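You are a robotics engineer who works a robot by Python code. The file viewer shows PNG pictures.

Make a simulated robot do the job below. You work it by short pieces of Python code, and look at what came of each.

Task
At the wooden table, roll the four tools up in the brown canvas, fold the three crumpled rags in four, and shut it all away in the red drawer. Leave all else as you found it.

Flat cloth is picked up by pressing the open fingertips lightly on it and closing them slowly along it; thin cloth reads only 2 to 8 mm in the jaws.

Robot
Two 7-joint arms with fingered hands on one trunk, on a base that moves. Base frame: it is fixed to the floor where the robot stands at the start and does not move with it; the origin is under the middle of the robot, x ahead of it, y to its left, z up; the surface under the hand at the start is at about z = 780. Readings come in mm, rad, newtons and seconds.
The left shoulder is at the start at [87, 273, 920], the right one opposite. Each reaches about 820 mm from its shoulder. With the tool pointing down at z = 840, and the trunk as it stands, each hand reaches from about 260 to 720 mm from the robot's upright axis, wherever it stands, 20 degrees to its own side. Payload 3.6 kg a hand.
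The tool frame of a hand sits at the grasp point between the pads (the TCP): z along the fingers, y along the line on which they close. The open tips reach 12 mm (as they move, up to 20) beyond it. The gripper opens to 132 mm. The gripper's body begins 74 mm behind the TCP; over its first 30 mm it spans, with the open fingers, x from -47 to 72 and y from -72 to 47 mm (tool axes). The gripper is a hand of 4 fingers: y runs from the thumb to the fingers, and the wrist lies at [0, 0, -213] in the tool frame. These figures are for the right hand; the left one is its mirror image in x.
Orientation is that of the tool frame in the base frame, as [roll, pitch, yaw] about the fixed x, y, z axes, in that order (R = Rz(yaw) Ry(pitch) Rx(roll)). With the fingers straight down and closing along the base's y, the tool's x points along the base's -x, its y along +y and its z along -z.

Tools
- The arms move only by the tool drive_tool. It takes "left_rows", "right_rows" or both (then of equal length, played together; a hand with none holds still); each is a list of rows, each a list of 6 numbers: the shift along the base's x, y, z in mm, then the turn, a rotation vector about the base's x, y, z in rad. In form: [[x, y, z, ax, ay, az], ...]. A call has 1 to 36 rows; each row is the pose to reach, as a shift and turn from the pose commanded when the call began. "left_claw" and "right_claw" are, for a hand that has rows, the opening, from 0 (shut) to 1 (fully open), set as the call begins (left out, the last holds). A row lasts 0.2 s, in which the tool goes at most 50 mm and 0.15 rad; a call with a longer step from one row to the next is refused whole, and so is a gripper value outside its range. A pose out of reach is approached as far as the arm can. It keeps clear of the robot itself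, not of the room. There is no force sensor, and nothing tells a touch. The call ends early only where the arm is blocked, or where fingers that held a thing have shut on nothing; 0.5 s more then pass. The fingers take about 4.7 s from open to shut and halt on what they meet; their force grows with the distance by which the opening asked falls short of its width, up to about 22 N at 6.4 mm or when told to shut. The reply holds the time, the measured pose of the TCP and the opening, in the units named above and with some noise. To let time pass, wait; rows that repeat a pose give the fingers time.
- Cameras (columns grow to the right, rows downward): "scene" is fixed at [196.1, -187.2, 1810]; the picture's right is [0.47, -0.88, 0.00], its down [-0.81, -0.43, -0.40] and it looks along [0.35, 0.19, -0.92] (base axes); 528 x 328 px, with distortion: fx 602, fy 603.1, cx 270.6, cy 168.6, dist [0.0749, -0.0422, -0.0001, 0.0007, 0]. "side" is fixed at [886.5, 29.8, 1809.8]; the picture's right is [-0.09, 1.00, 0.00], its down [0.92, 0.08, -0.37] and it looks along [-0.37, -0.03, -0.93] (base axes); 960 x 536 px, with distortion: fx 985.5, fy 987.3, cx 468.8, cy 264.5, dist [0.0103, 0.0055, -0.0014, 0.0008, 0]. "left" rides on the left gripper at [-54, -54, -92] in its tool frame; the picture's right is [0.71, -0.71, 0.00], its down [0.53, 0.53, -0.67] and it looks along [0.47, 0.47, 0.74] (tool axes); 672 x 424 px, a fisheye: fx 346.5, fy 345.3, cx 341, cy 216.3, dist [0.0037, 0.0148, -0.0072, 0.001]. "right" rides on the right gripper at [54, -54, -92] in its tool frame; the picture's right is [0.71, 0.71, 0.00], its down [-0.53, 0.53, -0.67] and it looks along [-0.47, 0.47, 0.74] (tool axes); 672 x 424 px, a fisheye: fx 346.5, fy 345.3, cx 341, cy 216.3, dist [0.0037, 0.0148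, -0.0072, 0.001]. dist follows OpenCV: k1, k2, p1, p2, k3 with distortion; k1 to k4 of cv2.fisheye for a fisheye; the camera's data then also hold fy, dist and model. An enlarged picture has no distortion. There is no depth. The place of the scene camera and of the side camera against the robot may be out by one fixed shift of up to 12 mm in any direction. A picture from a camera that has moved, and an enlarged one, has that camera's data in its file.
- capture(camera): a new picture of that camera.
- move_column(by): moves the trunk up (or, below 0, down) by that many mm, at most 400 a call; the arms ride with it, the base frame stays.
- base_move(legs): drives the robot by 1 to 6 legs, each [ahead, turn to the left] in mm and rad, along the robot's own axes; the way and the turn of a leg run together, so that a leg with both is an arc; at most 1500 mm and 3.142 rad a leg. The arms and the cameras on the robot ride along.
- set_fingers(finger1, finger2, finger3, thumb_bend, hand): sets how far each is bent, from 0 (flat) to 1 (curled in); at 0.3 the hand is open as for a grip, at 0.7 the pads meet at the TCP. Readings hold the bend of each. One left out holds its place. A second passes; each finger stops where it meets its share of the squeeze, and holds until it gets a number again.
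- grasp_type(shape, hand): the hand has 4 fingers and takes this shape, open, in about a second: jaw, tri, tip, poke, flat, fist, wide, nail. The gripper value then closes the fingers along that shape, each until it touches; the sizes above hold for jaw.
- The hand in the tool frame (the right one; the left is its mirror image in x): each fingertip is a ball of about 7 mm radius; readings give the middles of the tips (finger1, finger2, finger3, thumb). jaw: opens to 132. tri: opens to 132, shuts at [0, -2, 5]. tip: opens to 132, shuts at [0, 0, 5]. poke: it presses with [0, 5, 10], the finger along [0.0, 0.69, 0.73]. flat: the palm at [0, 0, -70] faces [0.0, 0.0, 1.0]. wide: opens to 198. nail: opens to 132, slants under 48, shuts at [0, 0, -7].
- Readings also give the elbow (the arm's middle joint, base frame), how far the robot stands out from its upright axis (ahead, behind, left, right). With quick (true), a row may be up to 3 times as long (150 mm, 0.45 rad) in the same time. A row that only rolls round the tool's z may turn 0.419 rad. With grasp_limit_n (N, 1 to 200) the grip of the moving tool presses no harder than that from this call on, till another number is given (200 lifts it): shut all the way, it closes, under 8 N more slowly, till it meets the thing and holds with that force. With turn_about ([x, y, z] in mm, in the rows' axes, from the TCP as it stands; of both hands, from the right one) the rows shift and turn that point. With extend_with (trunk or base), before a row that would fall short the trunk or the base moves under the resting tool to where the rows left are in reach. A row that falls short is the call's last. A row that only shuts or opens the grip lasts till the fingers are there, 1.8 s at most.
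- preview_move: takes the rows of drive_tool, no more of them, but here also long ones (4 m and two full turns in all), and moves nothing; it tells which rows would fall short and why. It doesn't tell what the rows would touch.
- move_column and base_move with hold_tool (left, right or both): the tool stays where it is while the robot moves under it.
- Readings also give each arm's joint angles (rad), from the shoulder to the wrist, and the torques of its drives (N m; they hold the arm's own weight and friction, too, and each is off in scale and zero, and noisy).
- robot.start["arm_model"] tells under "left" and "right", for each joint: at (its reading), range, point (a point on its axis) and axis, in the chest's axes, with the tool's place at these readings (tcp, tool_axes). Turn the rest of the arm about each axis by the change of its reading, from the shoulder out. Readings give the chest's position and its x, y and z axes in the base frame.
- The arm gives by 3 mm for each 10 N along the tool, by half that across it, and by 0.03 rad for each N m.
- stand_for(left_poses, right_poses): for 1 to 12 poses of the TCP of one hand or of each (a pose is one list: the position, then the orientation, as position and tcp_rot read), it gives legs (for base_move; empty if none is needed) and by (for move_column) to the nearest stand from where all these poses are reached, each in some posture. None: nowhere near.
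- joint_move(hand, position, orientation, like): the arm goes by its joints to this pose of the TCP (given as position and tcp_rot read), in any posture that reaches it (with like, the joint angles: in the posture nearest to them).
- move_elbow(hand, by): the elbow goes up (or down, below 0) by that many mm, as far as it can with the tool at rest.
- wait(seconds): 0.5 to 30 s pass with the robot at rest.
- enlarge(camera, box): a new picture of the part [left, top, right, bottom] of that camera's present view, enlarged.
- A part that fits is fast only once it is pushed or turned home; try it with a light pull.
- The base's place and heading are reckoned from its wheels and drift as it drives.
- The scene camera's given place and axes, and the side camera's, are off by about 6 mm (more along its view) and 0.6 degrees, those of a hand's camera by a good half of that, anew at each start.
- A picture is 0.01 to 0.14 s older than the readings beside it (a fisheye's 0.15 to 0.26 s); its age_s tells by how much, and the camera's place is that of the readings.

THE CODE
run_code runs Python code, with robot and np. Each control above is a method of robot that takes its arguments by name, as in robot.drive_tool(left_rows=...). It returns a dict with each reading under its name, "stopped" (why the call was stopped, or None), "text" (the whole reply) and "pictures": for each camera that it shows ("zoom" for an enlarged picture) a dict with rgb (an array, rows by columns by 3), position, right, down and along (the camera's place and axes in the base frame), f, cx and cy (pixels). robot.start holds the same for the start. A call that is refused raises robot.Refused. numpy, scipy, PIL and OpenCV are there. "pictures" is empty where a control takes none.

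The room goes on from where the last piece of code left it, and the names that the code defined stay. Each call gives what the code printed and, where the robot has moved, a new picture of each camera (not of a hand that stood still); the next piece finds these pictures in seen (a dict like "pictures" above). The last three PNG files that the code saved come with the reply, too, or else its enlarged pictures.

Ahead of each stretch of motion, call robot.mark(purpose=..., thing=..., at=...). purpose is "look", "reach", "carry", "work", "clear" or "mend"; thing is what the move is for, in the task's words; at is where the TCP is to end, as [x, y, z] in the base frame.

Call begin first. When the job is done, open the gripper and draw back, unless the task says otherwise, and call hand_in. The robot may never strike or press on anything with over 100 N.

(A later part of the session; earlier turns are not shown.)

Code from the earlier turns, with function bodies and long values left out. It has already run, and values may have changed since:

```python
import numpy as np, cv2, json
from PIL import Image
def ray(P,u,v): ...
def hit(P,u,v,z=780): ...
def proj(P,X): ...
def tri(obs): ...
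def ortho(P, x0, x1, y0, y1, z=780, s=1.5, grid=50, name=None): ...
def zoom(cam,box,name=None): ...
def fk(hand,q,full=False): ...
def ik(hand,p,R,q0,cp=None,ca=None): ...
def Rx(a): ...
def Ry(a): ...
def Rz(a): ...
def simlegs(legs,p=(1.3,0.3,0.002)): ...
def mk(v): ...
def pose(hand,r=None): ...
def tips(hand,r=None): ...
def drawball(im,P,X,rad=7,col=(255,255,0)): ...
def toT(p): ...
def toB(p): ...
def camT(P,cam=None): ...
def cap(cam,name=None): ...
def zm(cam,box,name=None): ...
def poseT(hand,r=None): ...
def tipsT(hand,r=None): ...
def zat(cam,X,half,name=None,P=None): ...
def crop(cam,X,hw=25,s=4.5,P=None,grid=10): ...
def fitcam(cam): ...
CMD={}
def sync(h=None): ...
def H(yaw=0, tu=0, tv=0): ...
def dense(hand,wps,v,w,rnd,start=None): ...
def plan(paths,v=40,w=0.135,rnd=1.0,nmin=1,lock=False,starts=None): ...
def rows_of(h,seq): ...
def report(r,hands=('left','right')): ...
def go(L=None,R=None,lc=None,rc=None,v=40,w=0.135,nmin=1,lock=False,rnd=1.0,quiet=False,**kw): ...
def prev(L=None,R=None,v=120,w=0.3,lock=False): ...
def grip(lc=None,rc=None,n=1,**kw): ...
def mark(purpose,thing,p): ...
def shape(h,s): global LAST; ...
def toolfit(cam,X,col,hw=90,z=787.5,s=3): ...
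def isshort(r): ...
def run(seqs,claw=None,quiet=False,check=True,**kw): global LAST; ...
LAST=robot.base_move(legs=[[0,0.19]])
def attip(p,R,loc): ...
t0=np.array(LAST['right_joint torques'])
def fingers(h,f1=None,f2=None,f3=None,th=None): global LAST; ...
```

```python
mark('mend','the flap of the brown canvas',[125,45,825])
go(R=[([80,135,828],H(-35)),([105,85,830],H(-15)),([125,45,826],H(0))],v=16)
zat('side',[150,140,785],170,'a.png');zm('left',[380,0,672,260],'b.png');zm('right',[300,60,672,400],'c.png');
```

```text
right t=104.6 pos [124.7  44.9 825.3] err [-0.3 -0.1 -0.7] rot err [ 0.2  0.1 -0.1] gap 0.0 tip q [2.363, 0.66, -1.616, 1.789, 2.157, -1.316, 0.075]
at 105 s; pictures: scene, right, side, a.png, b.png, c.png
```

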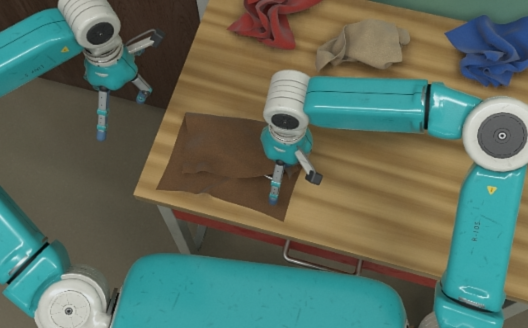

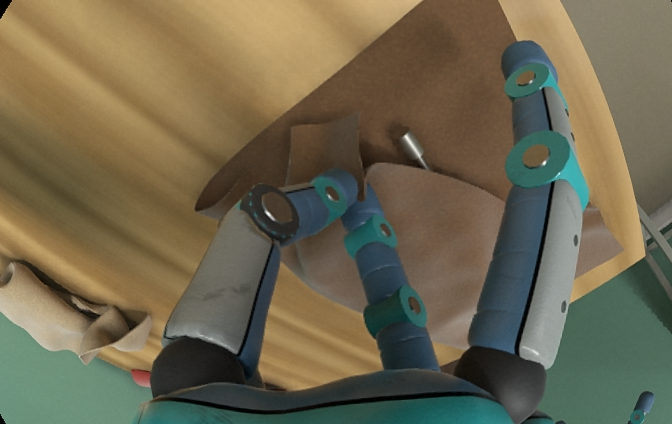

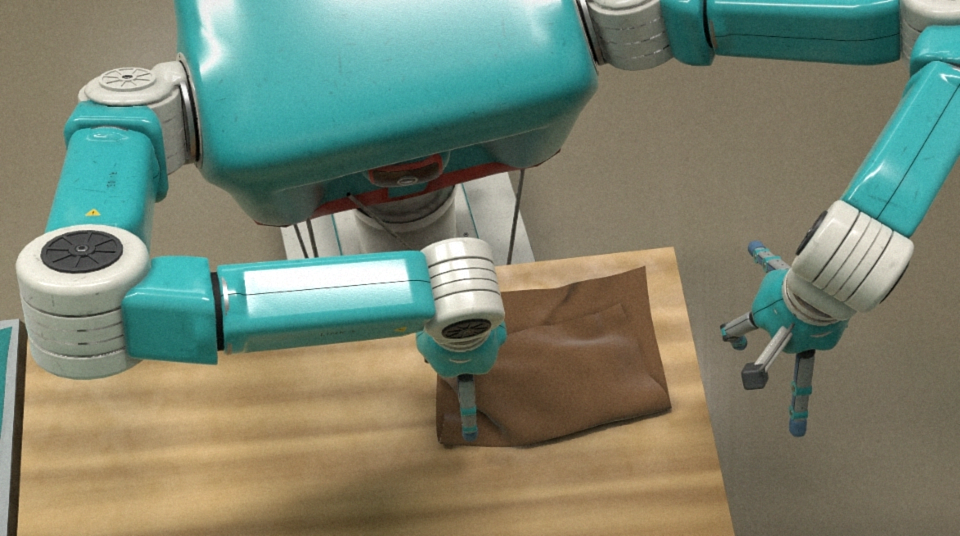

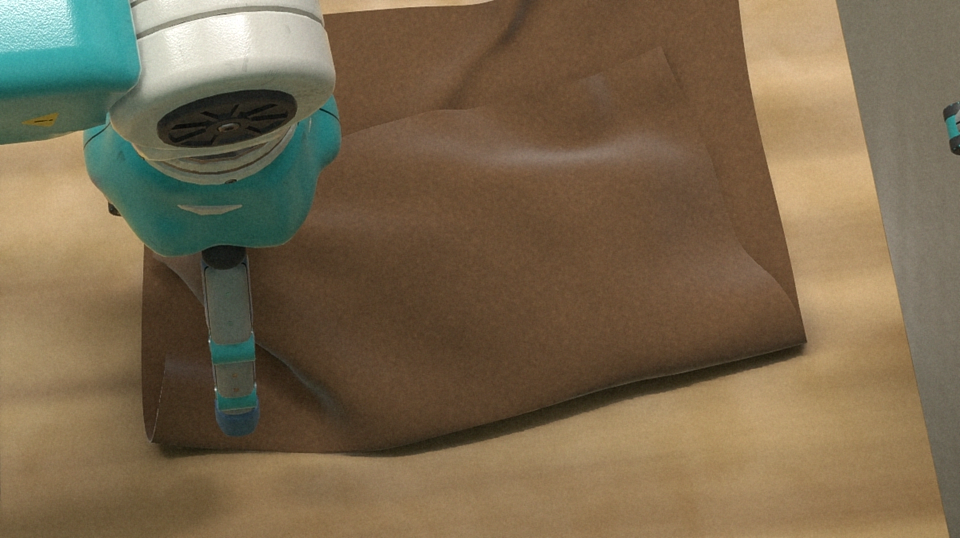

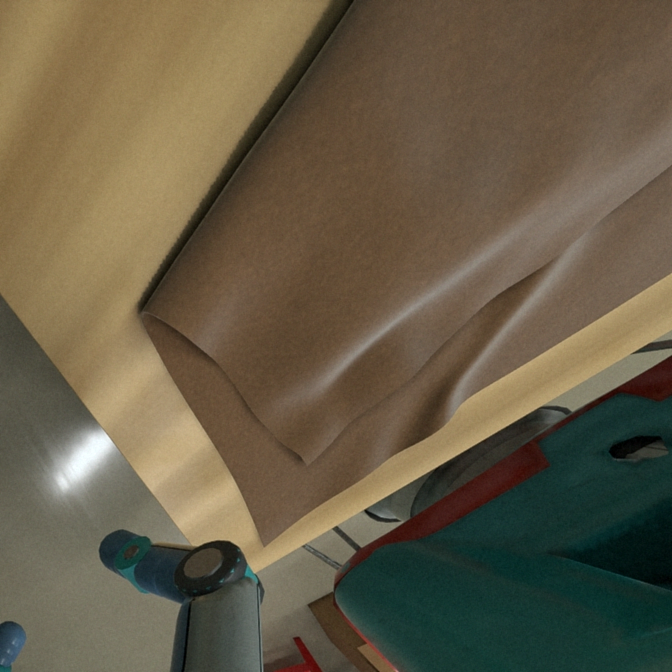

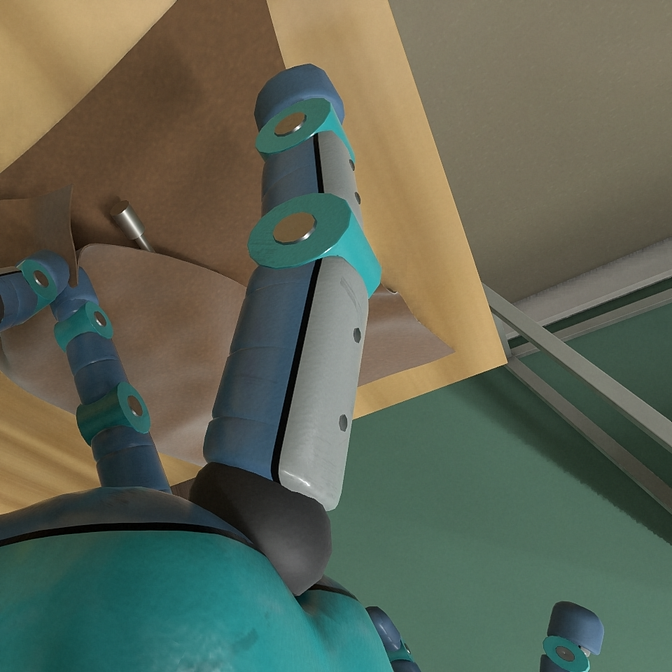

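```python
def enh(a,c=3):
    g=cv2.cvtColor(a,cv2.COLOR_RGB2LAB);g[...,0]=cv2.createCLAHE(c,(2,2)).apply(g[...,0]);return cv2.cvtColor(g,cv2.COLOR_LAB2RGB)
a=crop('side',[120,160,783],hw=120,s=4,grid=20)[0]
Image.fromarray(enh(a,2)).save('a.png')
a=crop('left',[100,200,783],hw=80,s=5,grid=20)[0]
Image.fromarray(enh(a,2)).save('b.png')
```

```text
at 105 s; pictures: a.png, b.png
```

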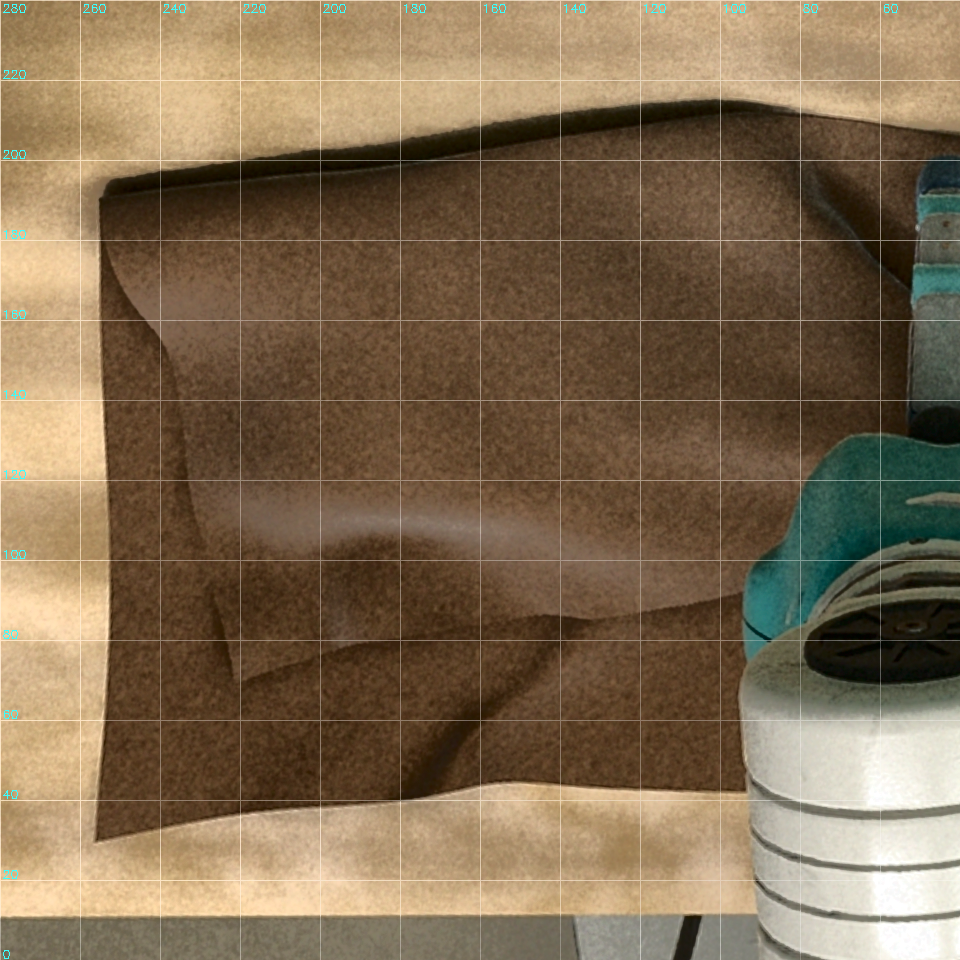

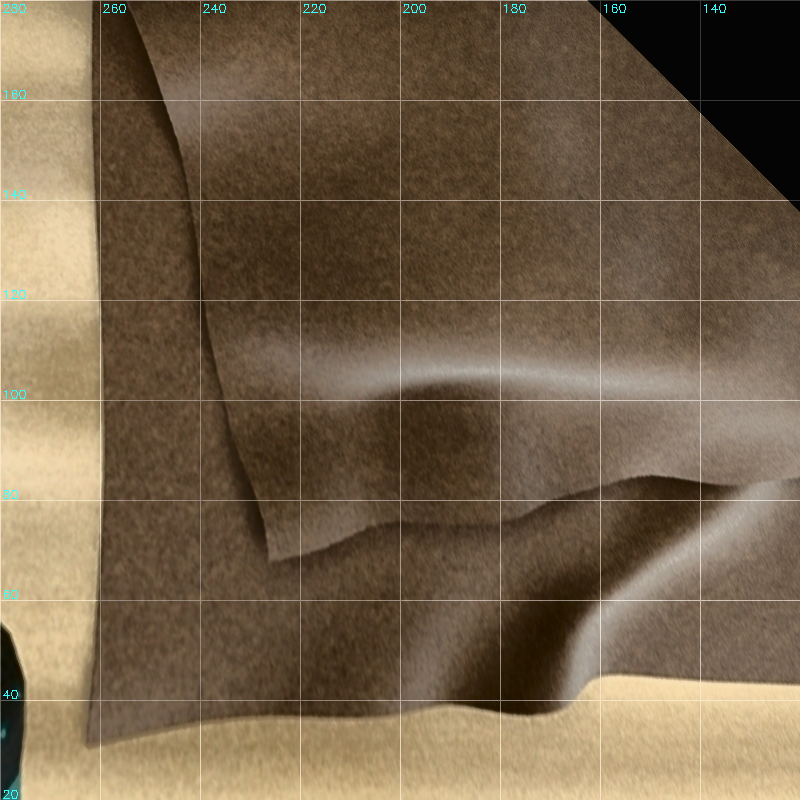

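```python
mark('mend','the flap of the brown canvas',[82,201,792])
go(L=[([100,240,850],H(9)),([82.5,200.5,815],H(12),18),([82.5,200.5,798],None,8),([82.5,200.5,792.5],None,3)],lc=34,v=30)
print(LAST['left_fingertips'],LAST['left_joint torques'])
zm('left',[200,60,500,330],'b.png');
```

```text
left t=107.5 pos [ 81.7 201.  792.7] err [-0.8  0.5  0.2] rot err [ 0.1  0.1 -0.3] gap 33.6 tip q [2.206, 1.121, -1.6, 2.211, -1.141, 1.333, -0.061]
[[-91.1, -0.7, -4.8], [0.1, 23.2, 5.0], [95.8, -0.5, -9.1], [0.6, -23.5, 4.9]] [10.16, 1.58, 5.08, -2.11, 0.07, -0.02, 0.0]
at 108 s; pictures: scene, left, side, b.png
```

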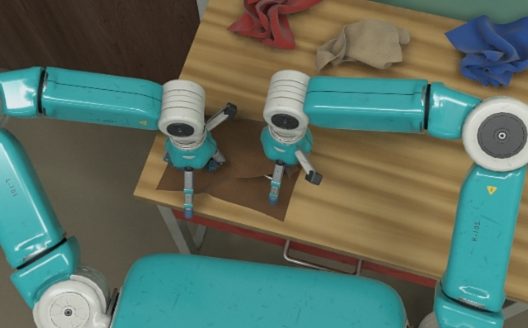

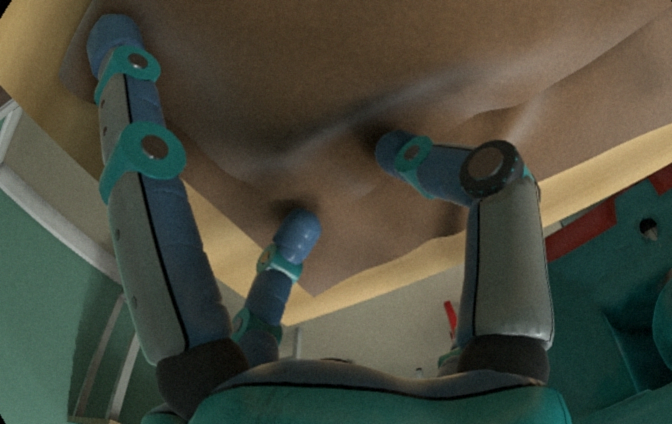

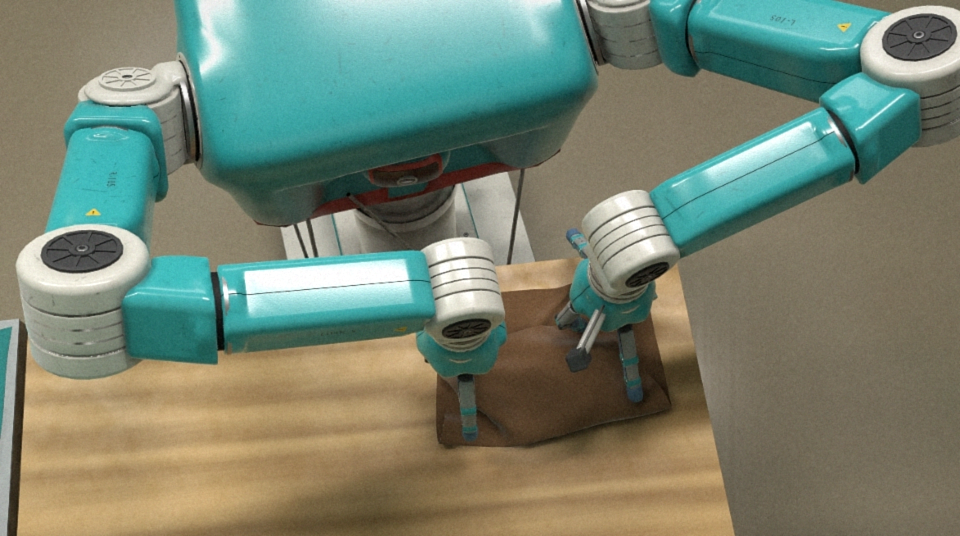

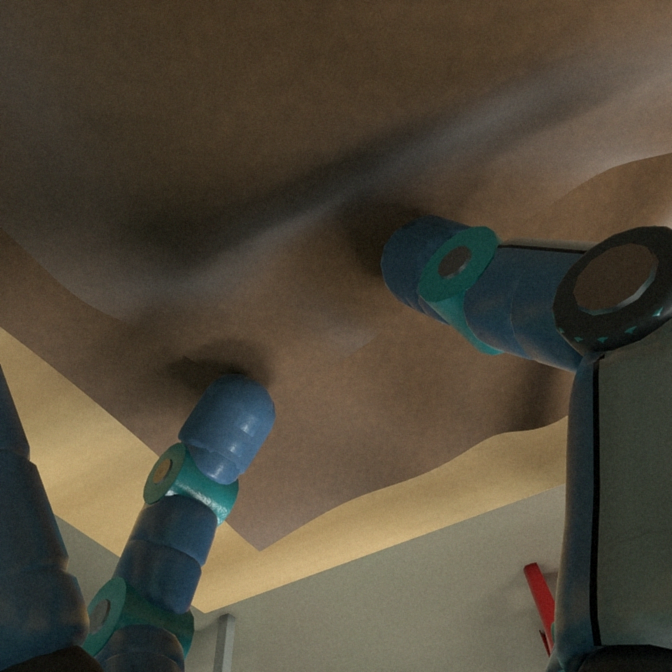

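```python
go(L=[([82.5,200.5,791.3],None)])
fingers('left',0,0.78,0,0.78)
zm('left',[200,60,500,330],'b.png');
```

```text
left t=107.9 pos [ 81.9 201.6 792.5] err [-0.6  1.1  1.2] rot err [-0.   0.  -0.3] gap 33.8 tip q [2.204, 1.124, -1.6, 2.211, -1.143, 1.332, -0.063]
left t 109.2 None [0.0, 0.7, 0.0, 0.74] [[-101.9, -0.3, -13.3], [-0.1, 7.7, 2.4], [101.0, -0.4, -14.2], [0.0, -1.1, 1.3]] gap 86.8 [-0.53  1.1  -0.1 ]
at 109 s; pictures: scene, left, side, b.png
```

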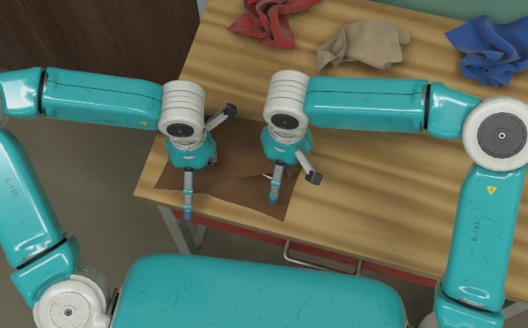

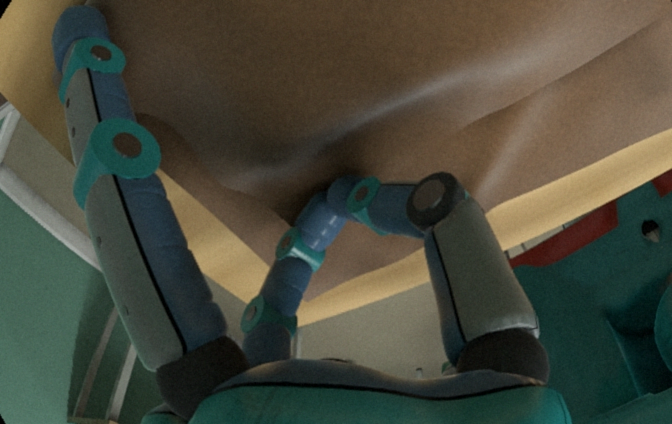

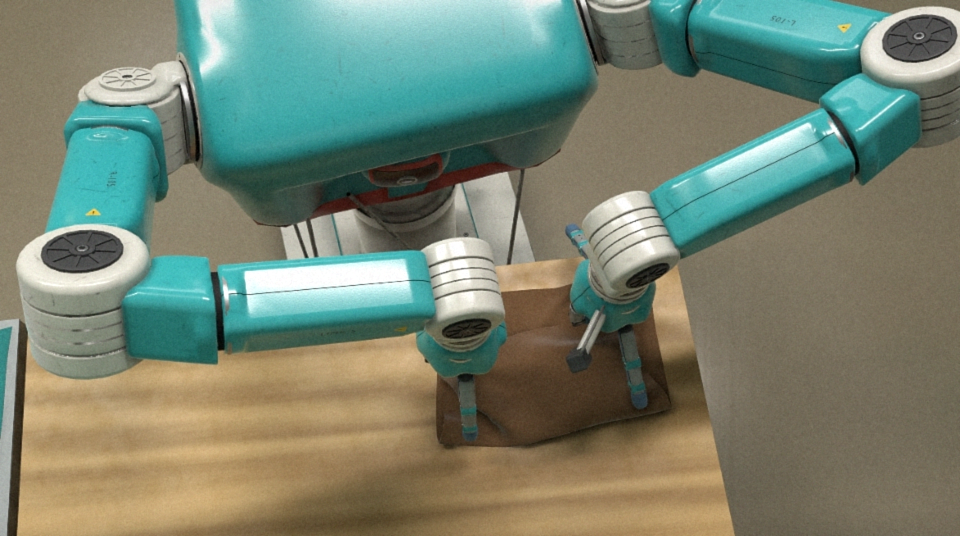

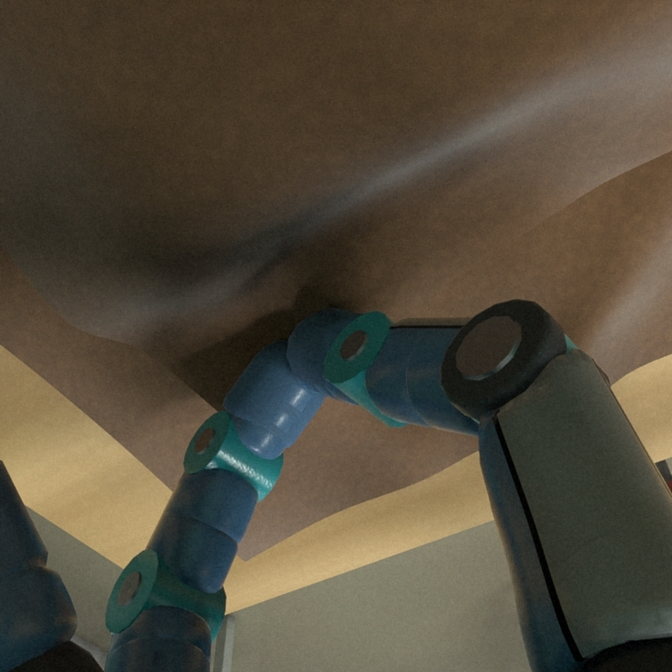

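```python
go(L=[([82.5,201,800],None)],lc=34,nmin=6)
print(LAST['left_fingertips'])
a=crop('left',[90,200,783],hw=60,s=6,grid=10)[0]
Image.fromarray(enh(a,2)).save('b.png')
```

```text
left t=110.9 pos [ 81.7 202.  799.6] err [-0.8  1.  -0.4] rot err [ 0.1  0.1 -0.3] gap 34.0 tip q [2.215, 1.127, -1.59, 2.203, -1.124, 1.349, -0.07]
[[-95.0, 0.6, -9.2], [-0.2, 24.4, 5.1], [95.7, 0.1, -9.5], [0.7, -23.7, 5.2]]
at 111 s; pictures: scene, left, side, b.png
```

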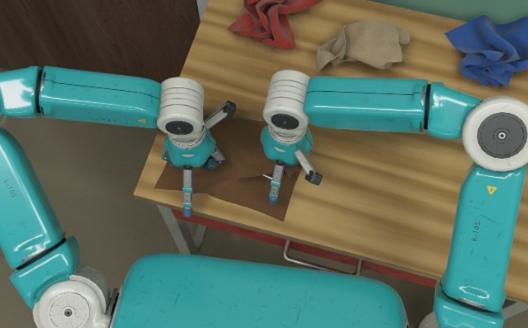

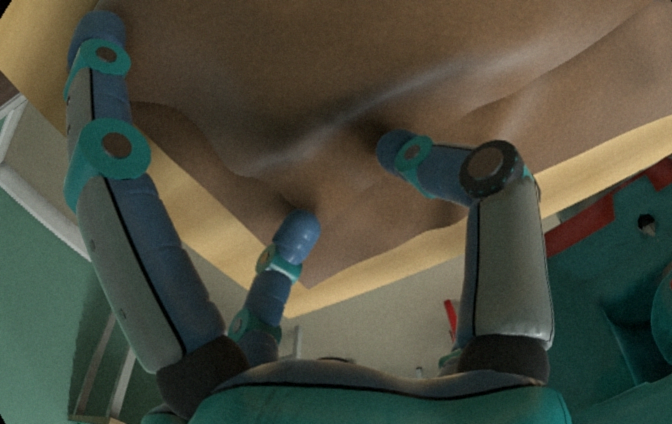

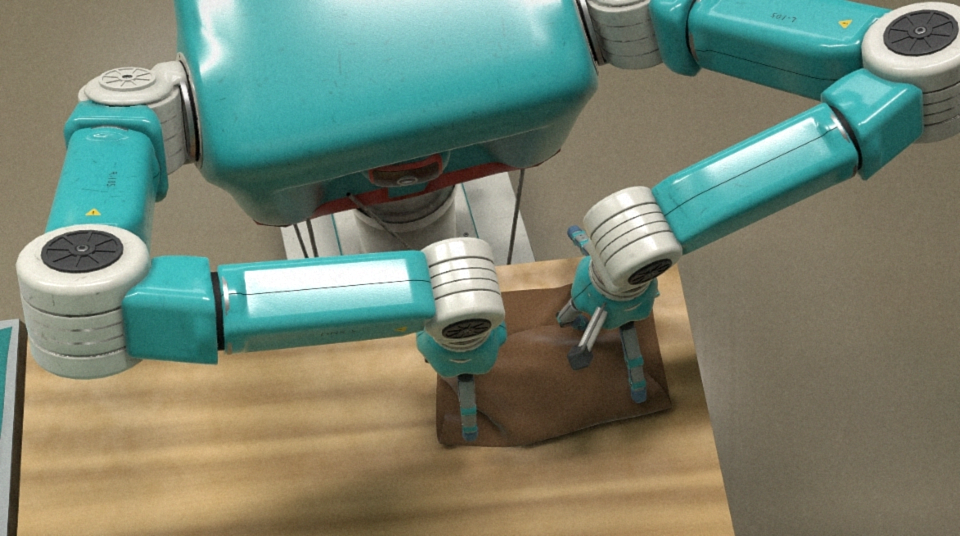

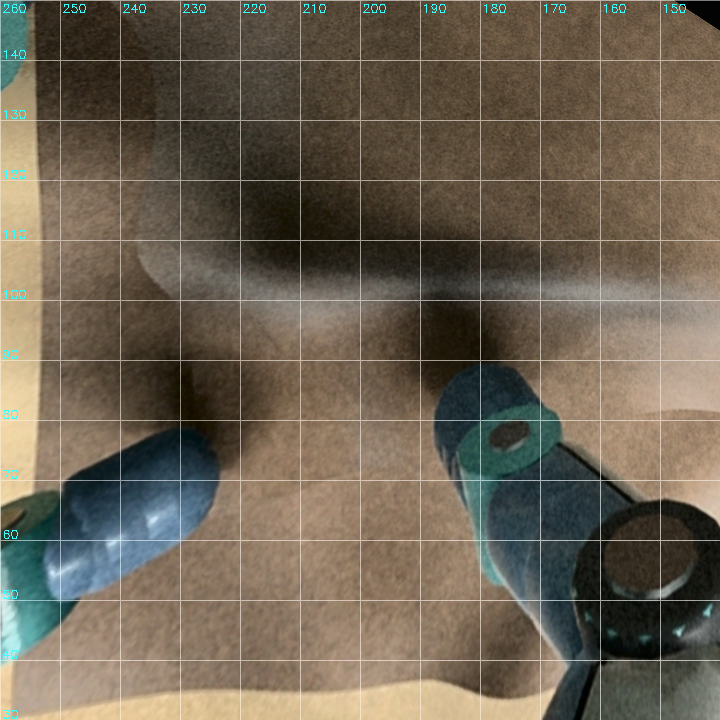

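```python
go(L=[([83,196,796],None,4),([83,196,789.7],None,3)])
print(LAST['left_fingertips'])
grip(lc=0)
print(LAST['left_fingertips'])
zm('left',[200,60,500,330],'a.png')
go(L=[([84,198,812],None)],v=10)
zm('left',[200,60,500,330],'b.png');print(LAST['left_fingertips'])
```

```text
left t=112.0 pos [ 82.7 196.3 792.1] err [-0.3  0.3  2.4] rot err [-0.1 -0.  -0.3] gap 34.4 tip q [2.201, 1.107, -1.593, 2.204, -1.145, 1.33, -0.052]
[[-95.0, 0.6, -9.2], [-0.2, 24.4, 5.1], [95.7, 0.1, -9.5], [0.0, -23.5, 5.7]]
left t=114.5 pos [ 82.6 196.3 791.8] err [-0.4  0.3  2.1] rot err [-0.1 -0.  -0.2] gap 5.6 tip q [2.201, 1.107, -1.593, 2.206, -1.147, 1.33, -0.049]
[[-89.0, 0.3, -2.7], [0.4, -0.8, 5.0], [88.4, 0.0, -2.7], [-0.4, -15.7, 3.2]]
left t=115.9 pos [ 83.7 198.7 812.3] err [-0.3  0.7  0.3] rot err [ 0.1  0.1 -0.2] gap 5.6 tip q [2.227, 1.122, -1.564, 2.178, -1.096, 1.377, -0.077]
[[-76.1, 0.0, 2.9], [0.4, -0.8, 5.0], [77.7, -0.5, 3.0], [-0.4, -15.7, 3.2]]
at 116 s; pictures: scene, left, side, a.png, b.png
```

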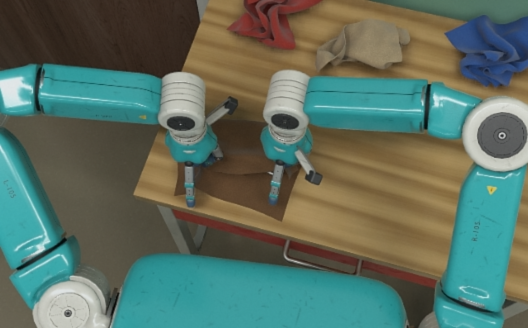

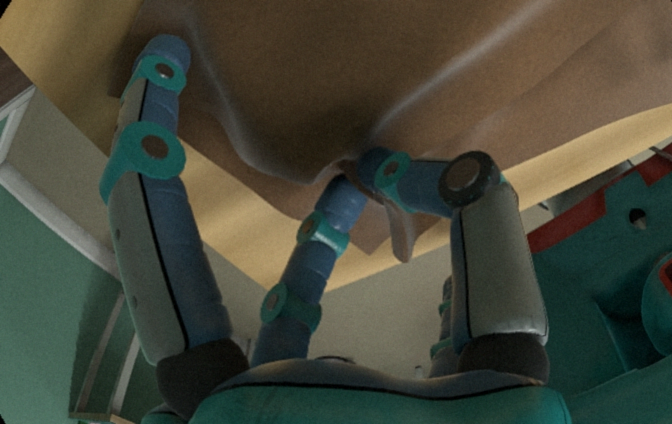

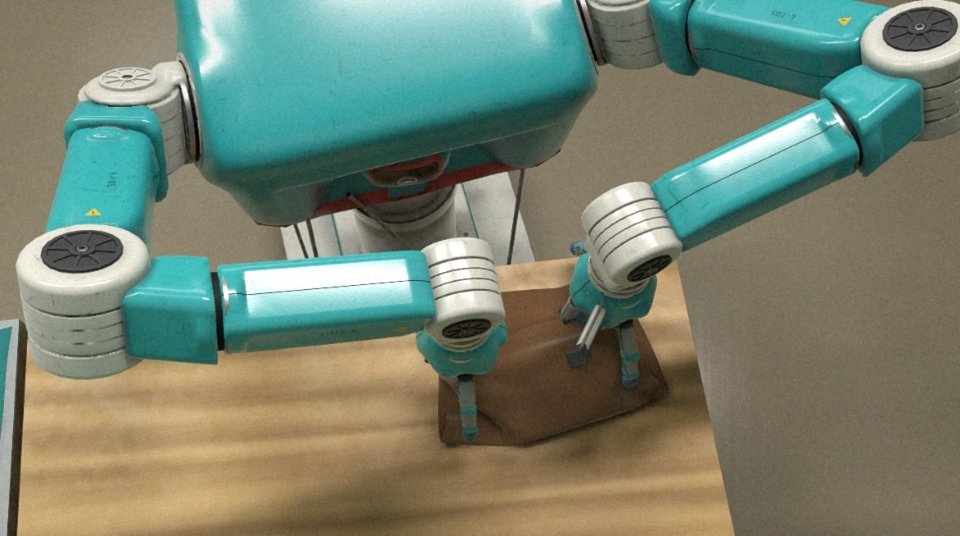

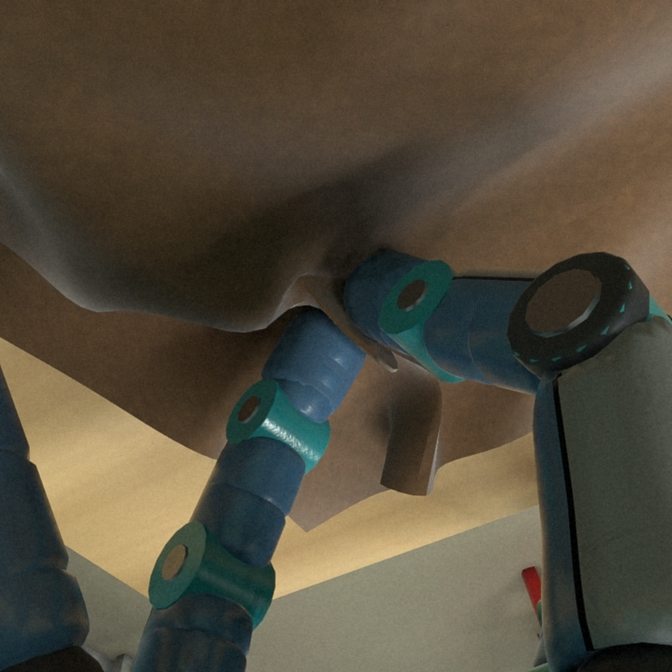

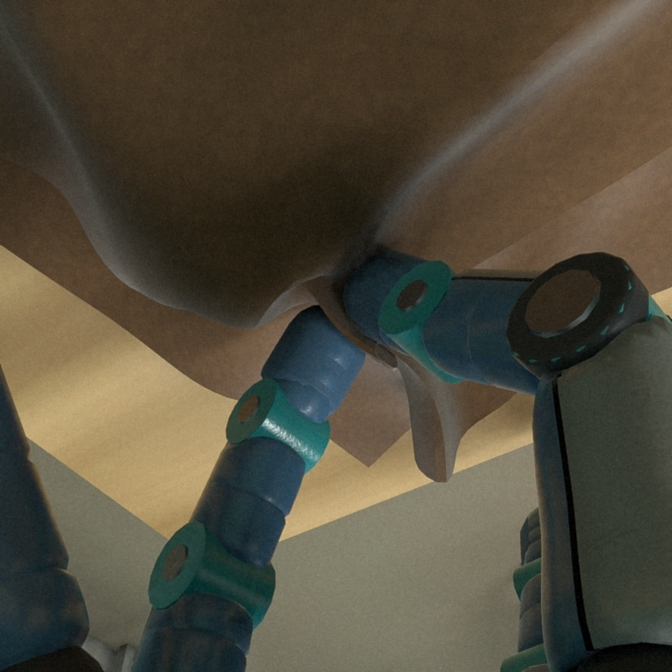

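```python
go(L=[([83,197,790.3],None)],v=9)
grip(lc=50)
zm('left',[200,60,500,330],'a.png')
go(L=[([92,194,812],H(8)),([112,165,822],H(0))],v=14,lc=49)
a=crop('left',[120,170,783],hw=100,s=4,grid=20)[0]
Image.fromarray(enh(a,2)).save('b.png')
zat('side',[130,140,785],170,'c.png');
```

```text
left t=116.8 pos [ 82.7 197.6 791.7] err [-0.3  0.6  1.4] rot err [ 0.1  0.  -0.3] gap 5.6 tip q [2.215, 1.108, -1.609, 2.204, -1.14, 1.325, -0.058]
left t=118.2 pos [ 82.7 197.8 791.5] err [-0.3  0.8  1.2] rot err [-0.2 -0.  -0.3] gap 52.4 tip q [2.213, 1.114, -1.609, 2.206, -1.14, 1.321, -0.059]
left t=120.6 pos [111.2 165.6 821.8] err [-0.8  0.6 -0.2] rot err [ 0.   0.1 -0.2] gap 48.2 tip q [2.224, 0.991, -1.534, 2.026, -1.086, 1.41, -0.29]
at 121 s; pictures: scene, left, side, a.png, b.png, c.png
```

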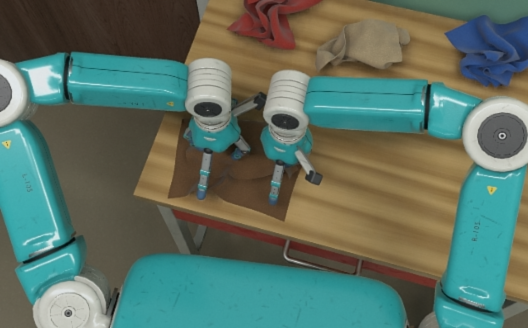

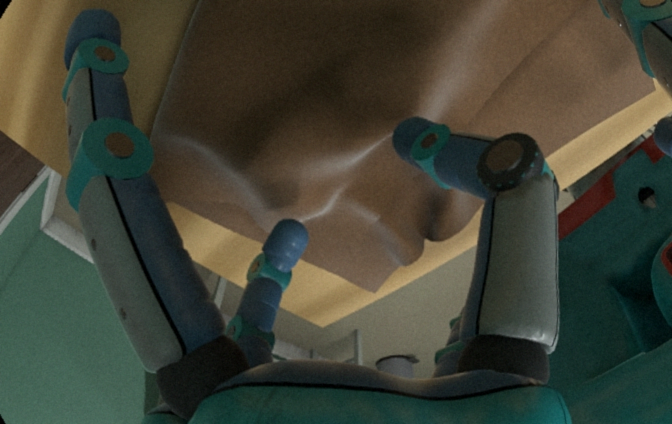

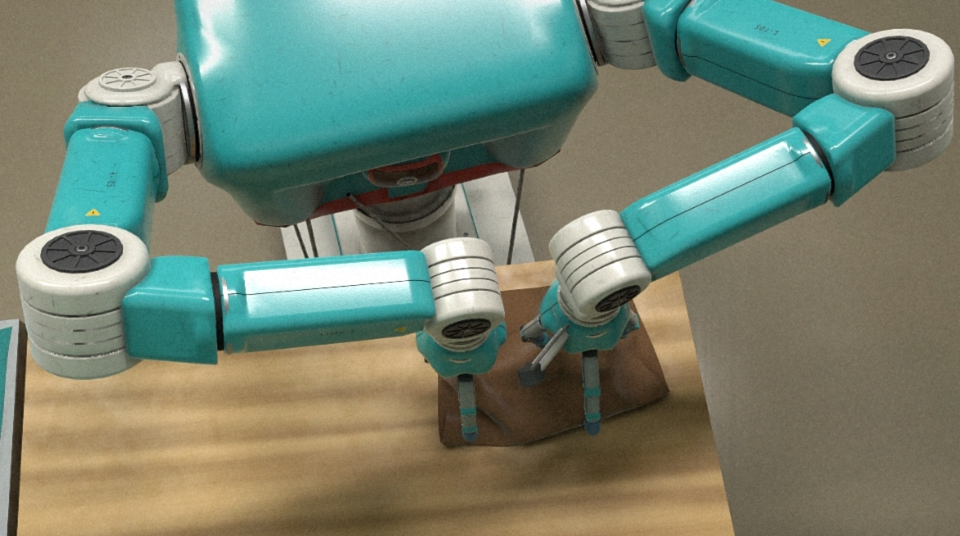

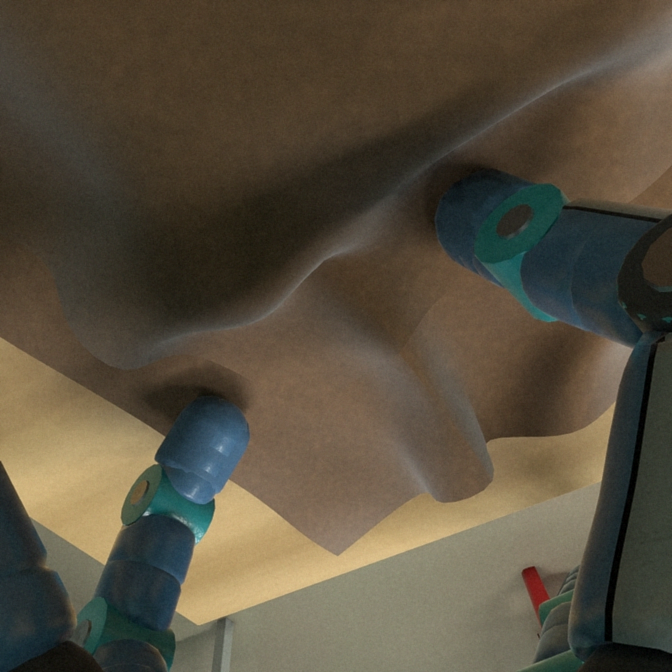

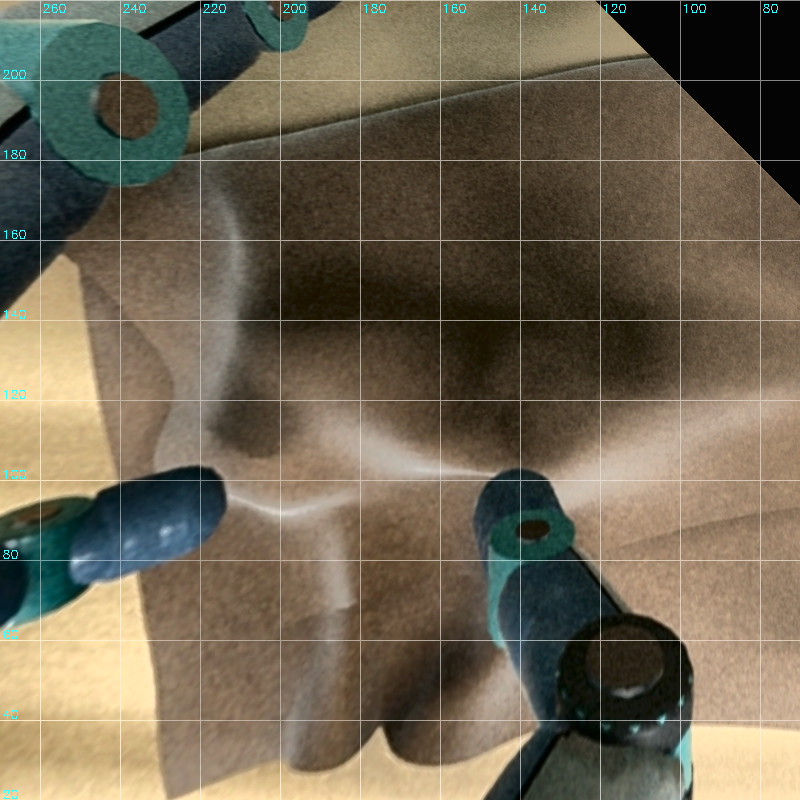

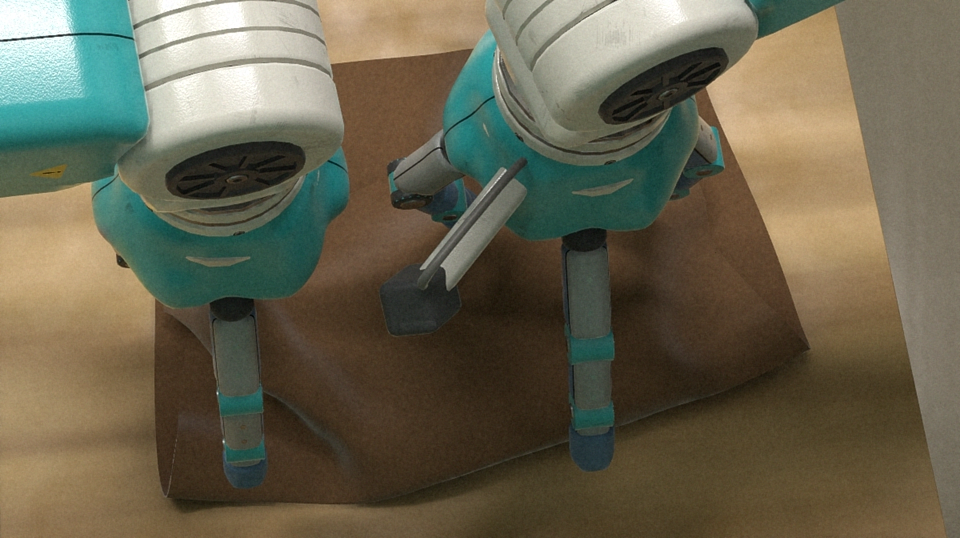

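```python
mark('mend','the four tools under the flap',[120,160,795])
go(L=[([88,157,815],H(0,5)),([88,156,795.5],None,6),([104,158,795],None,6),([124,160,795],None,6)],R=[([125,45,824],H(0,0,10)),([125,45,820],H(0,0,12)),([130,45,819]),([140,45,818])] if False else [([125,45,824],H(0,0,10)),([125,45,820],H(0,0,12)),([130,45,819],None),([140,45,818],None)],lc=40,v=15,lock=True)
print(LAST['left_fingertips'])
zm('left',[200,0,600,330],'a.png');zm('right',[250,60,550,330],'b.png');zat('side',[130,140,785],170,'c.png');
```

```text
left t=123.4 pos [123.3 160.9 795.3] err [-0.7  0.9  0.3] rot err [ 0.1  0.1 -0.2] gap 40.2 tip q [2.204, 0.969, -1.581, 2.079, -1.223, 1.318, -0.222]
right t=123.4 pos [140.   44.8 817. ] err [ 0.  -0.2 -1. ] rot err [0.  0.1 0. ] gap 0.0 tip q [2.283, 0.791, -1.595, 1.897, 2.068, -1.127, 0.065]
[[-96.8, -0.1, -9.6], [0.1, 26.0, 5.0], [95.3, 0.2, -7.9], [-0.2, -26.0, 4.8]]
at 123 s; pictures: scene, right, left, side, a.png, b.png, c.png
```

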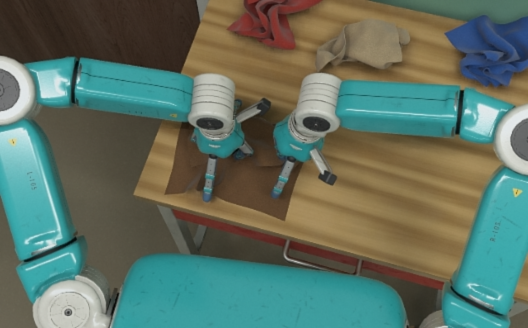

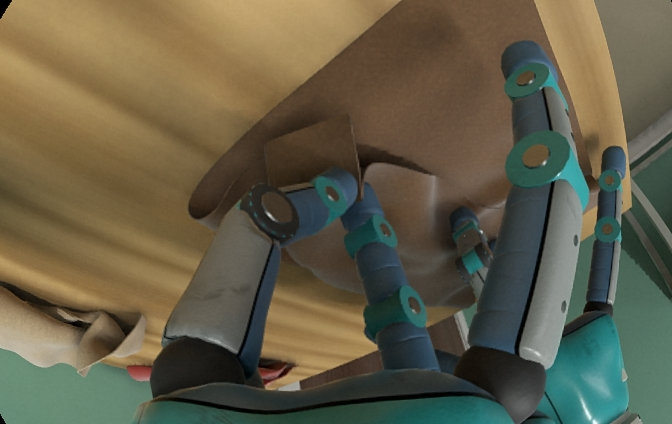

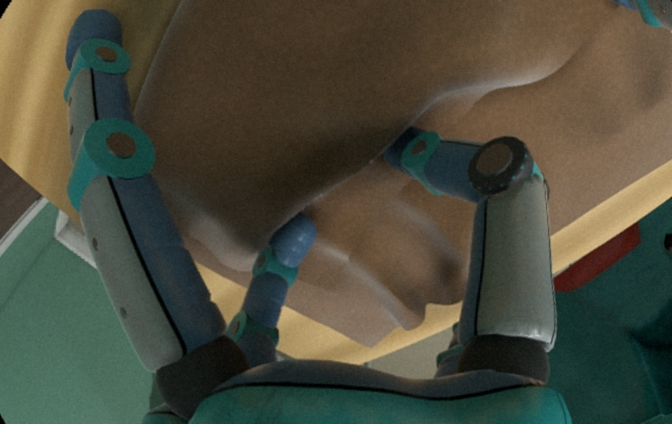

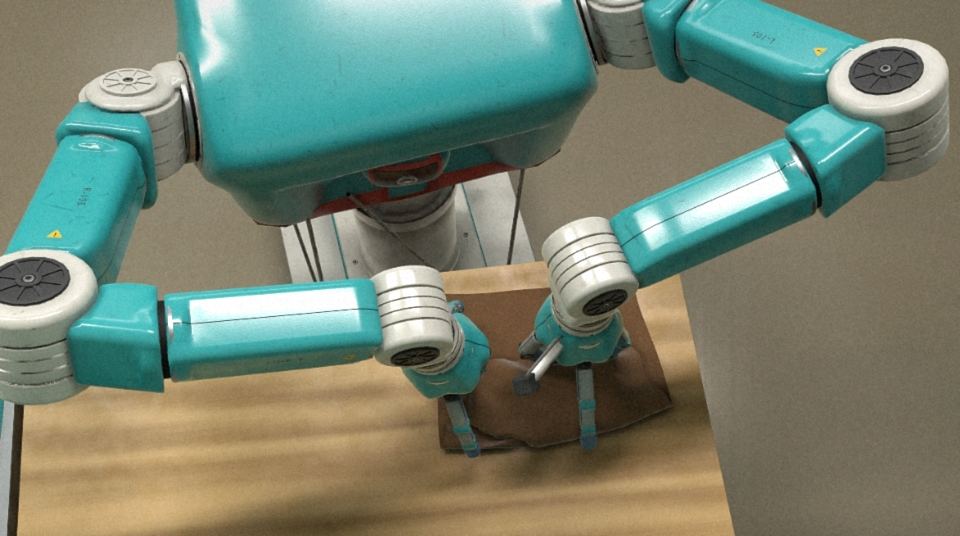

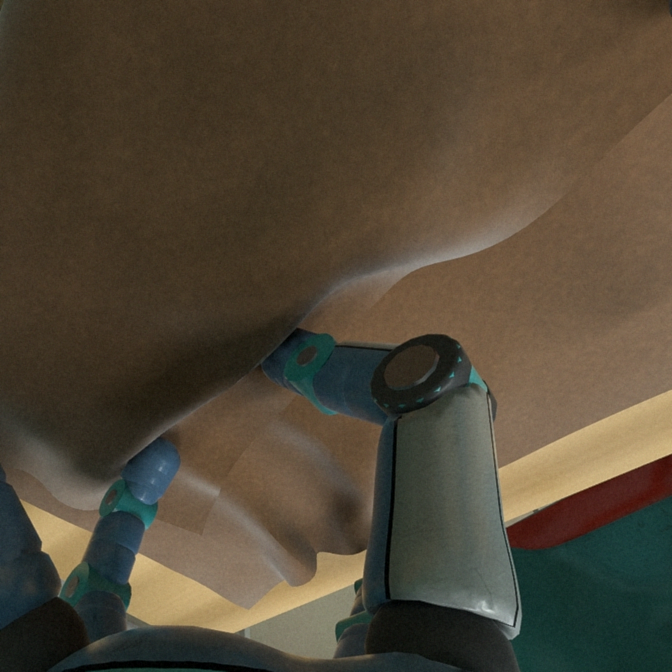

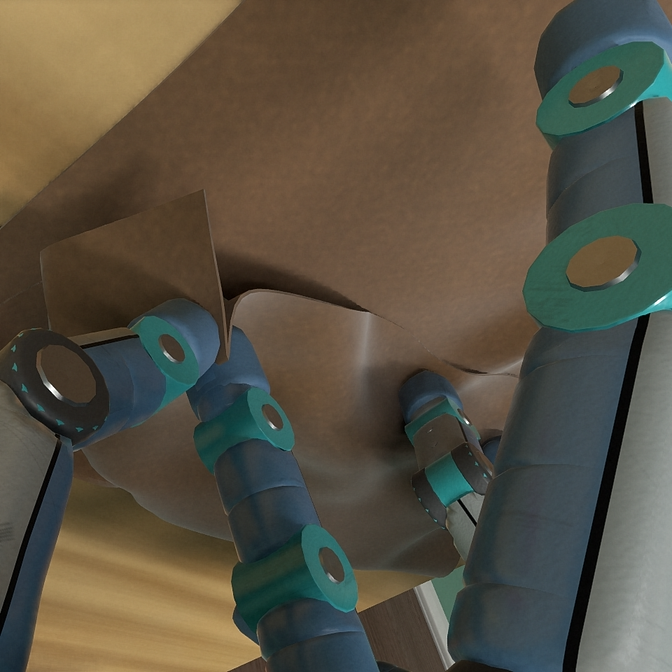

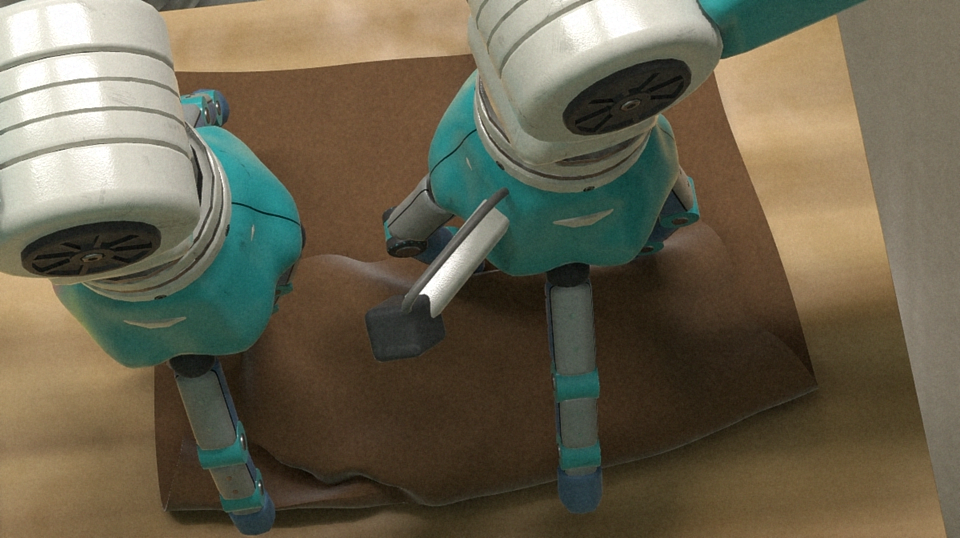

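```python
go(L=[([145,162,795],None),([163,164,795],None)],R=[([146,44,815],None),([154,43,812],None)],v=6,lock=True)
print(LAST['left_fingertips'],LAST['left_joint torques'])
zm('left',[200,0,600,330],'a.png');zm('right',[150,60,550,400],'b.png');zat('side',[150,140,785],170,'c.png');
```

```text
left t=125.3 pos [162.6 165.1 795.1] err [-0.4  1.1  0.1] rot err [ 0.1  0.  -0.1] gap 41.0 tip q [2.168, 0.934, -1.583, 1.932, -1.236, 1.346, -0.332]
right t=125.3 pos [153.7  43.  811.2] err [-0.3 -0.  -0.8] rot err [0.  0.1 0.1] gap 0.0 tip q [2.272, 0.792, -1.62, 1.868, 2.068, -1.121, 0.021]
[[-96.8, -0.1, -9.6], [0.1, 26.0, 5.0], [95.3, 0.2, -7.9], [-0.2, -26.0, 4.8]] [11.62, 2.95, 5.5, -2.42, -0.21, -0.19, 0.04]
at 125 s; pictures: scene, right, left, side, a.png, b.png, c.png
```

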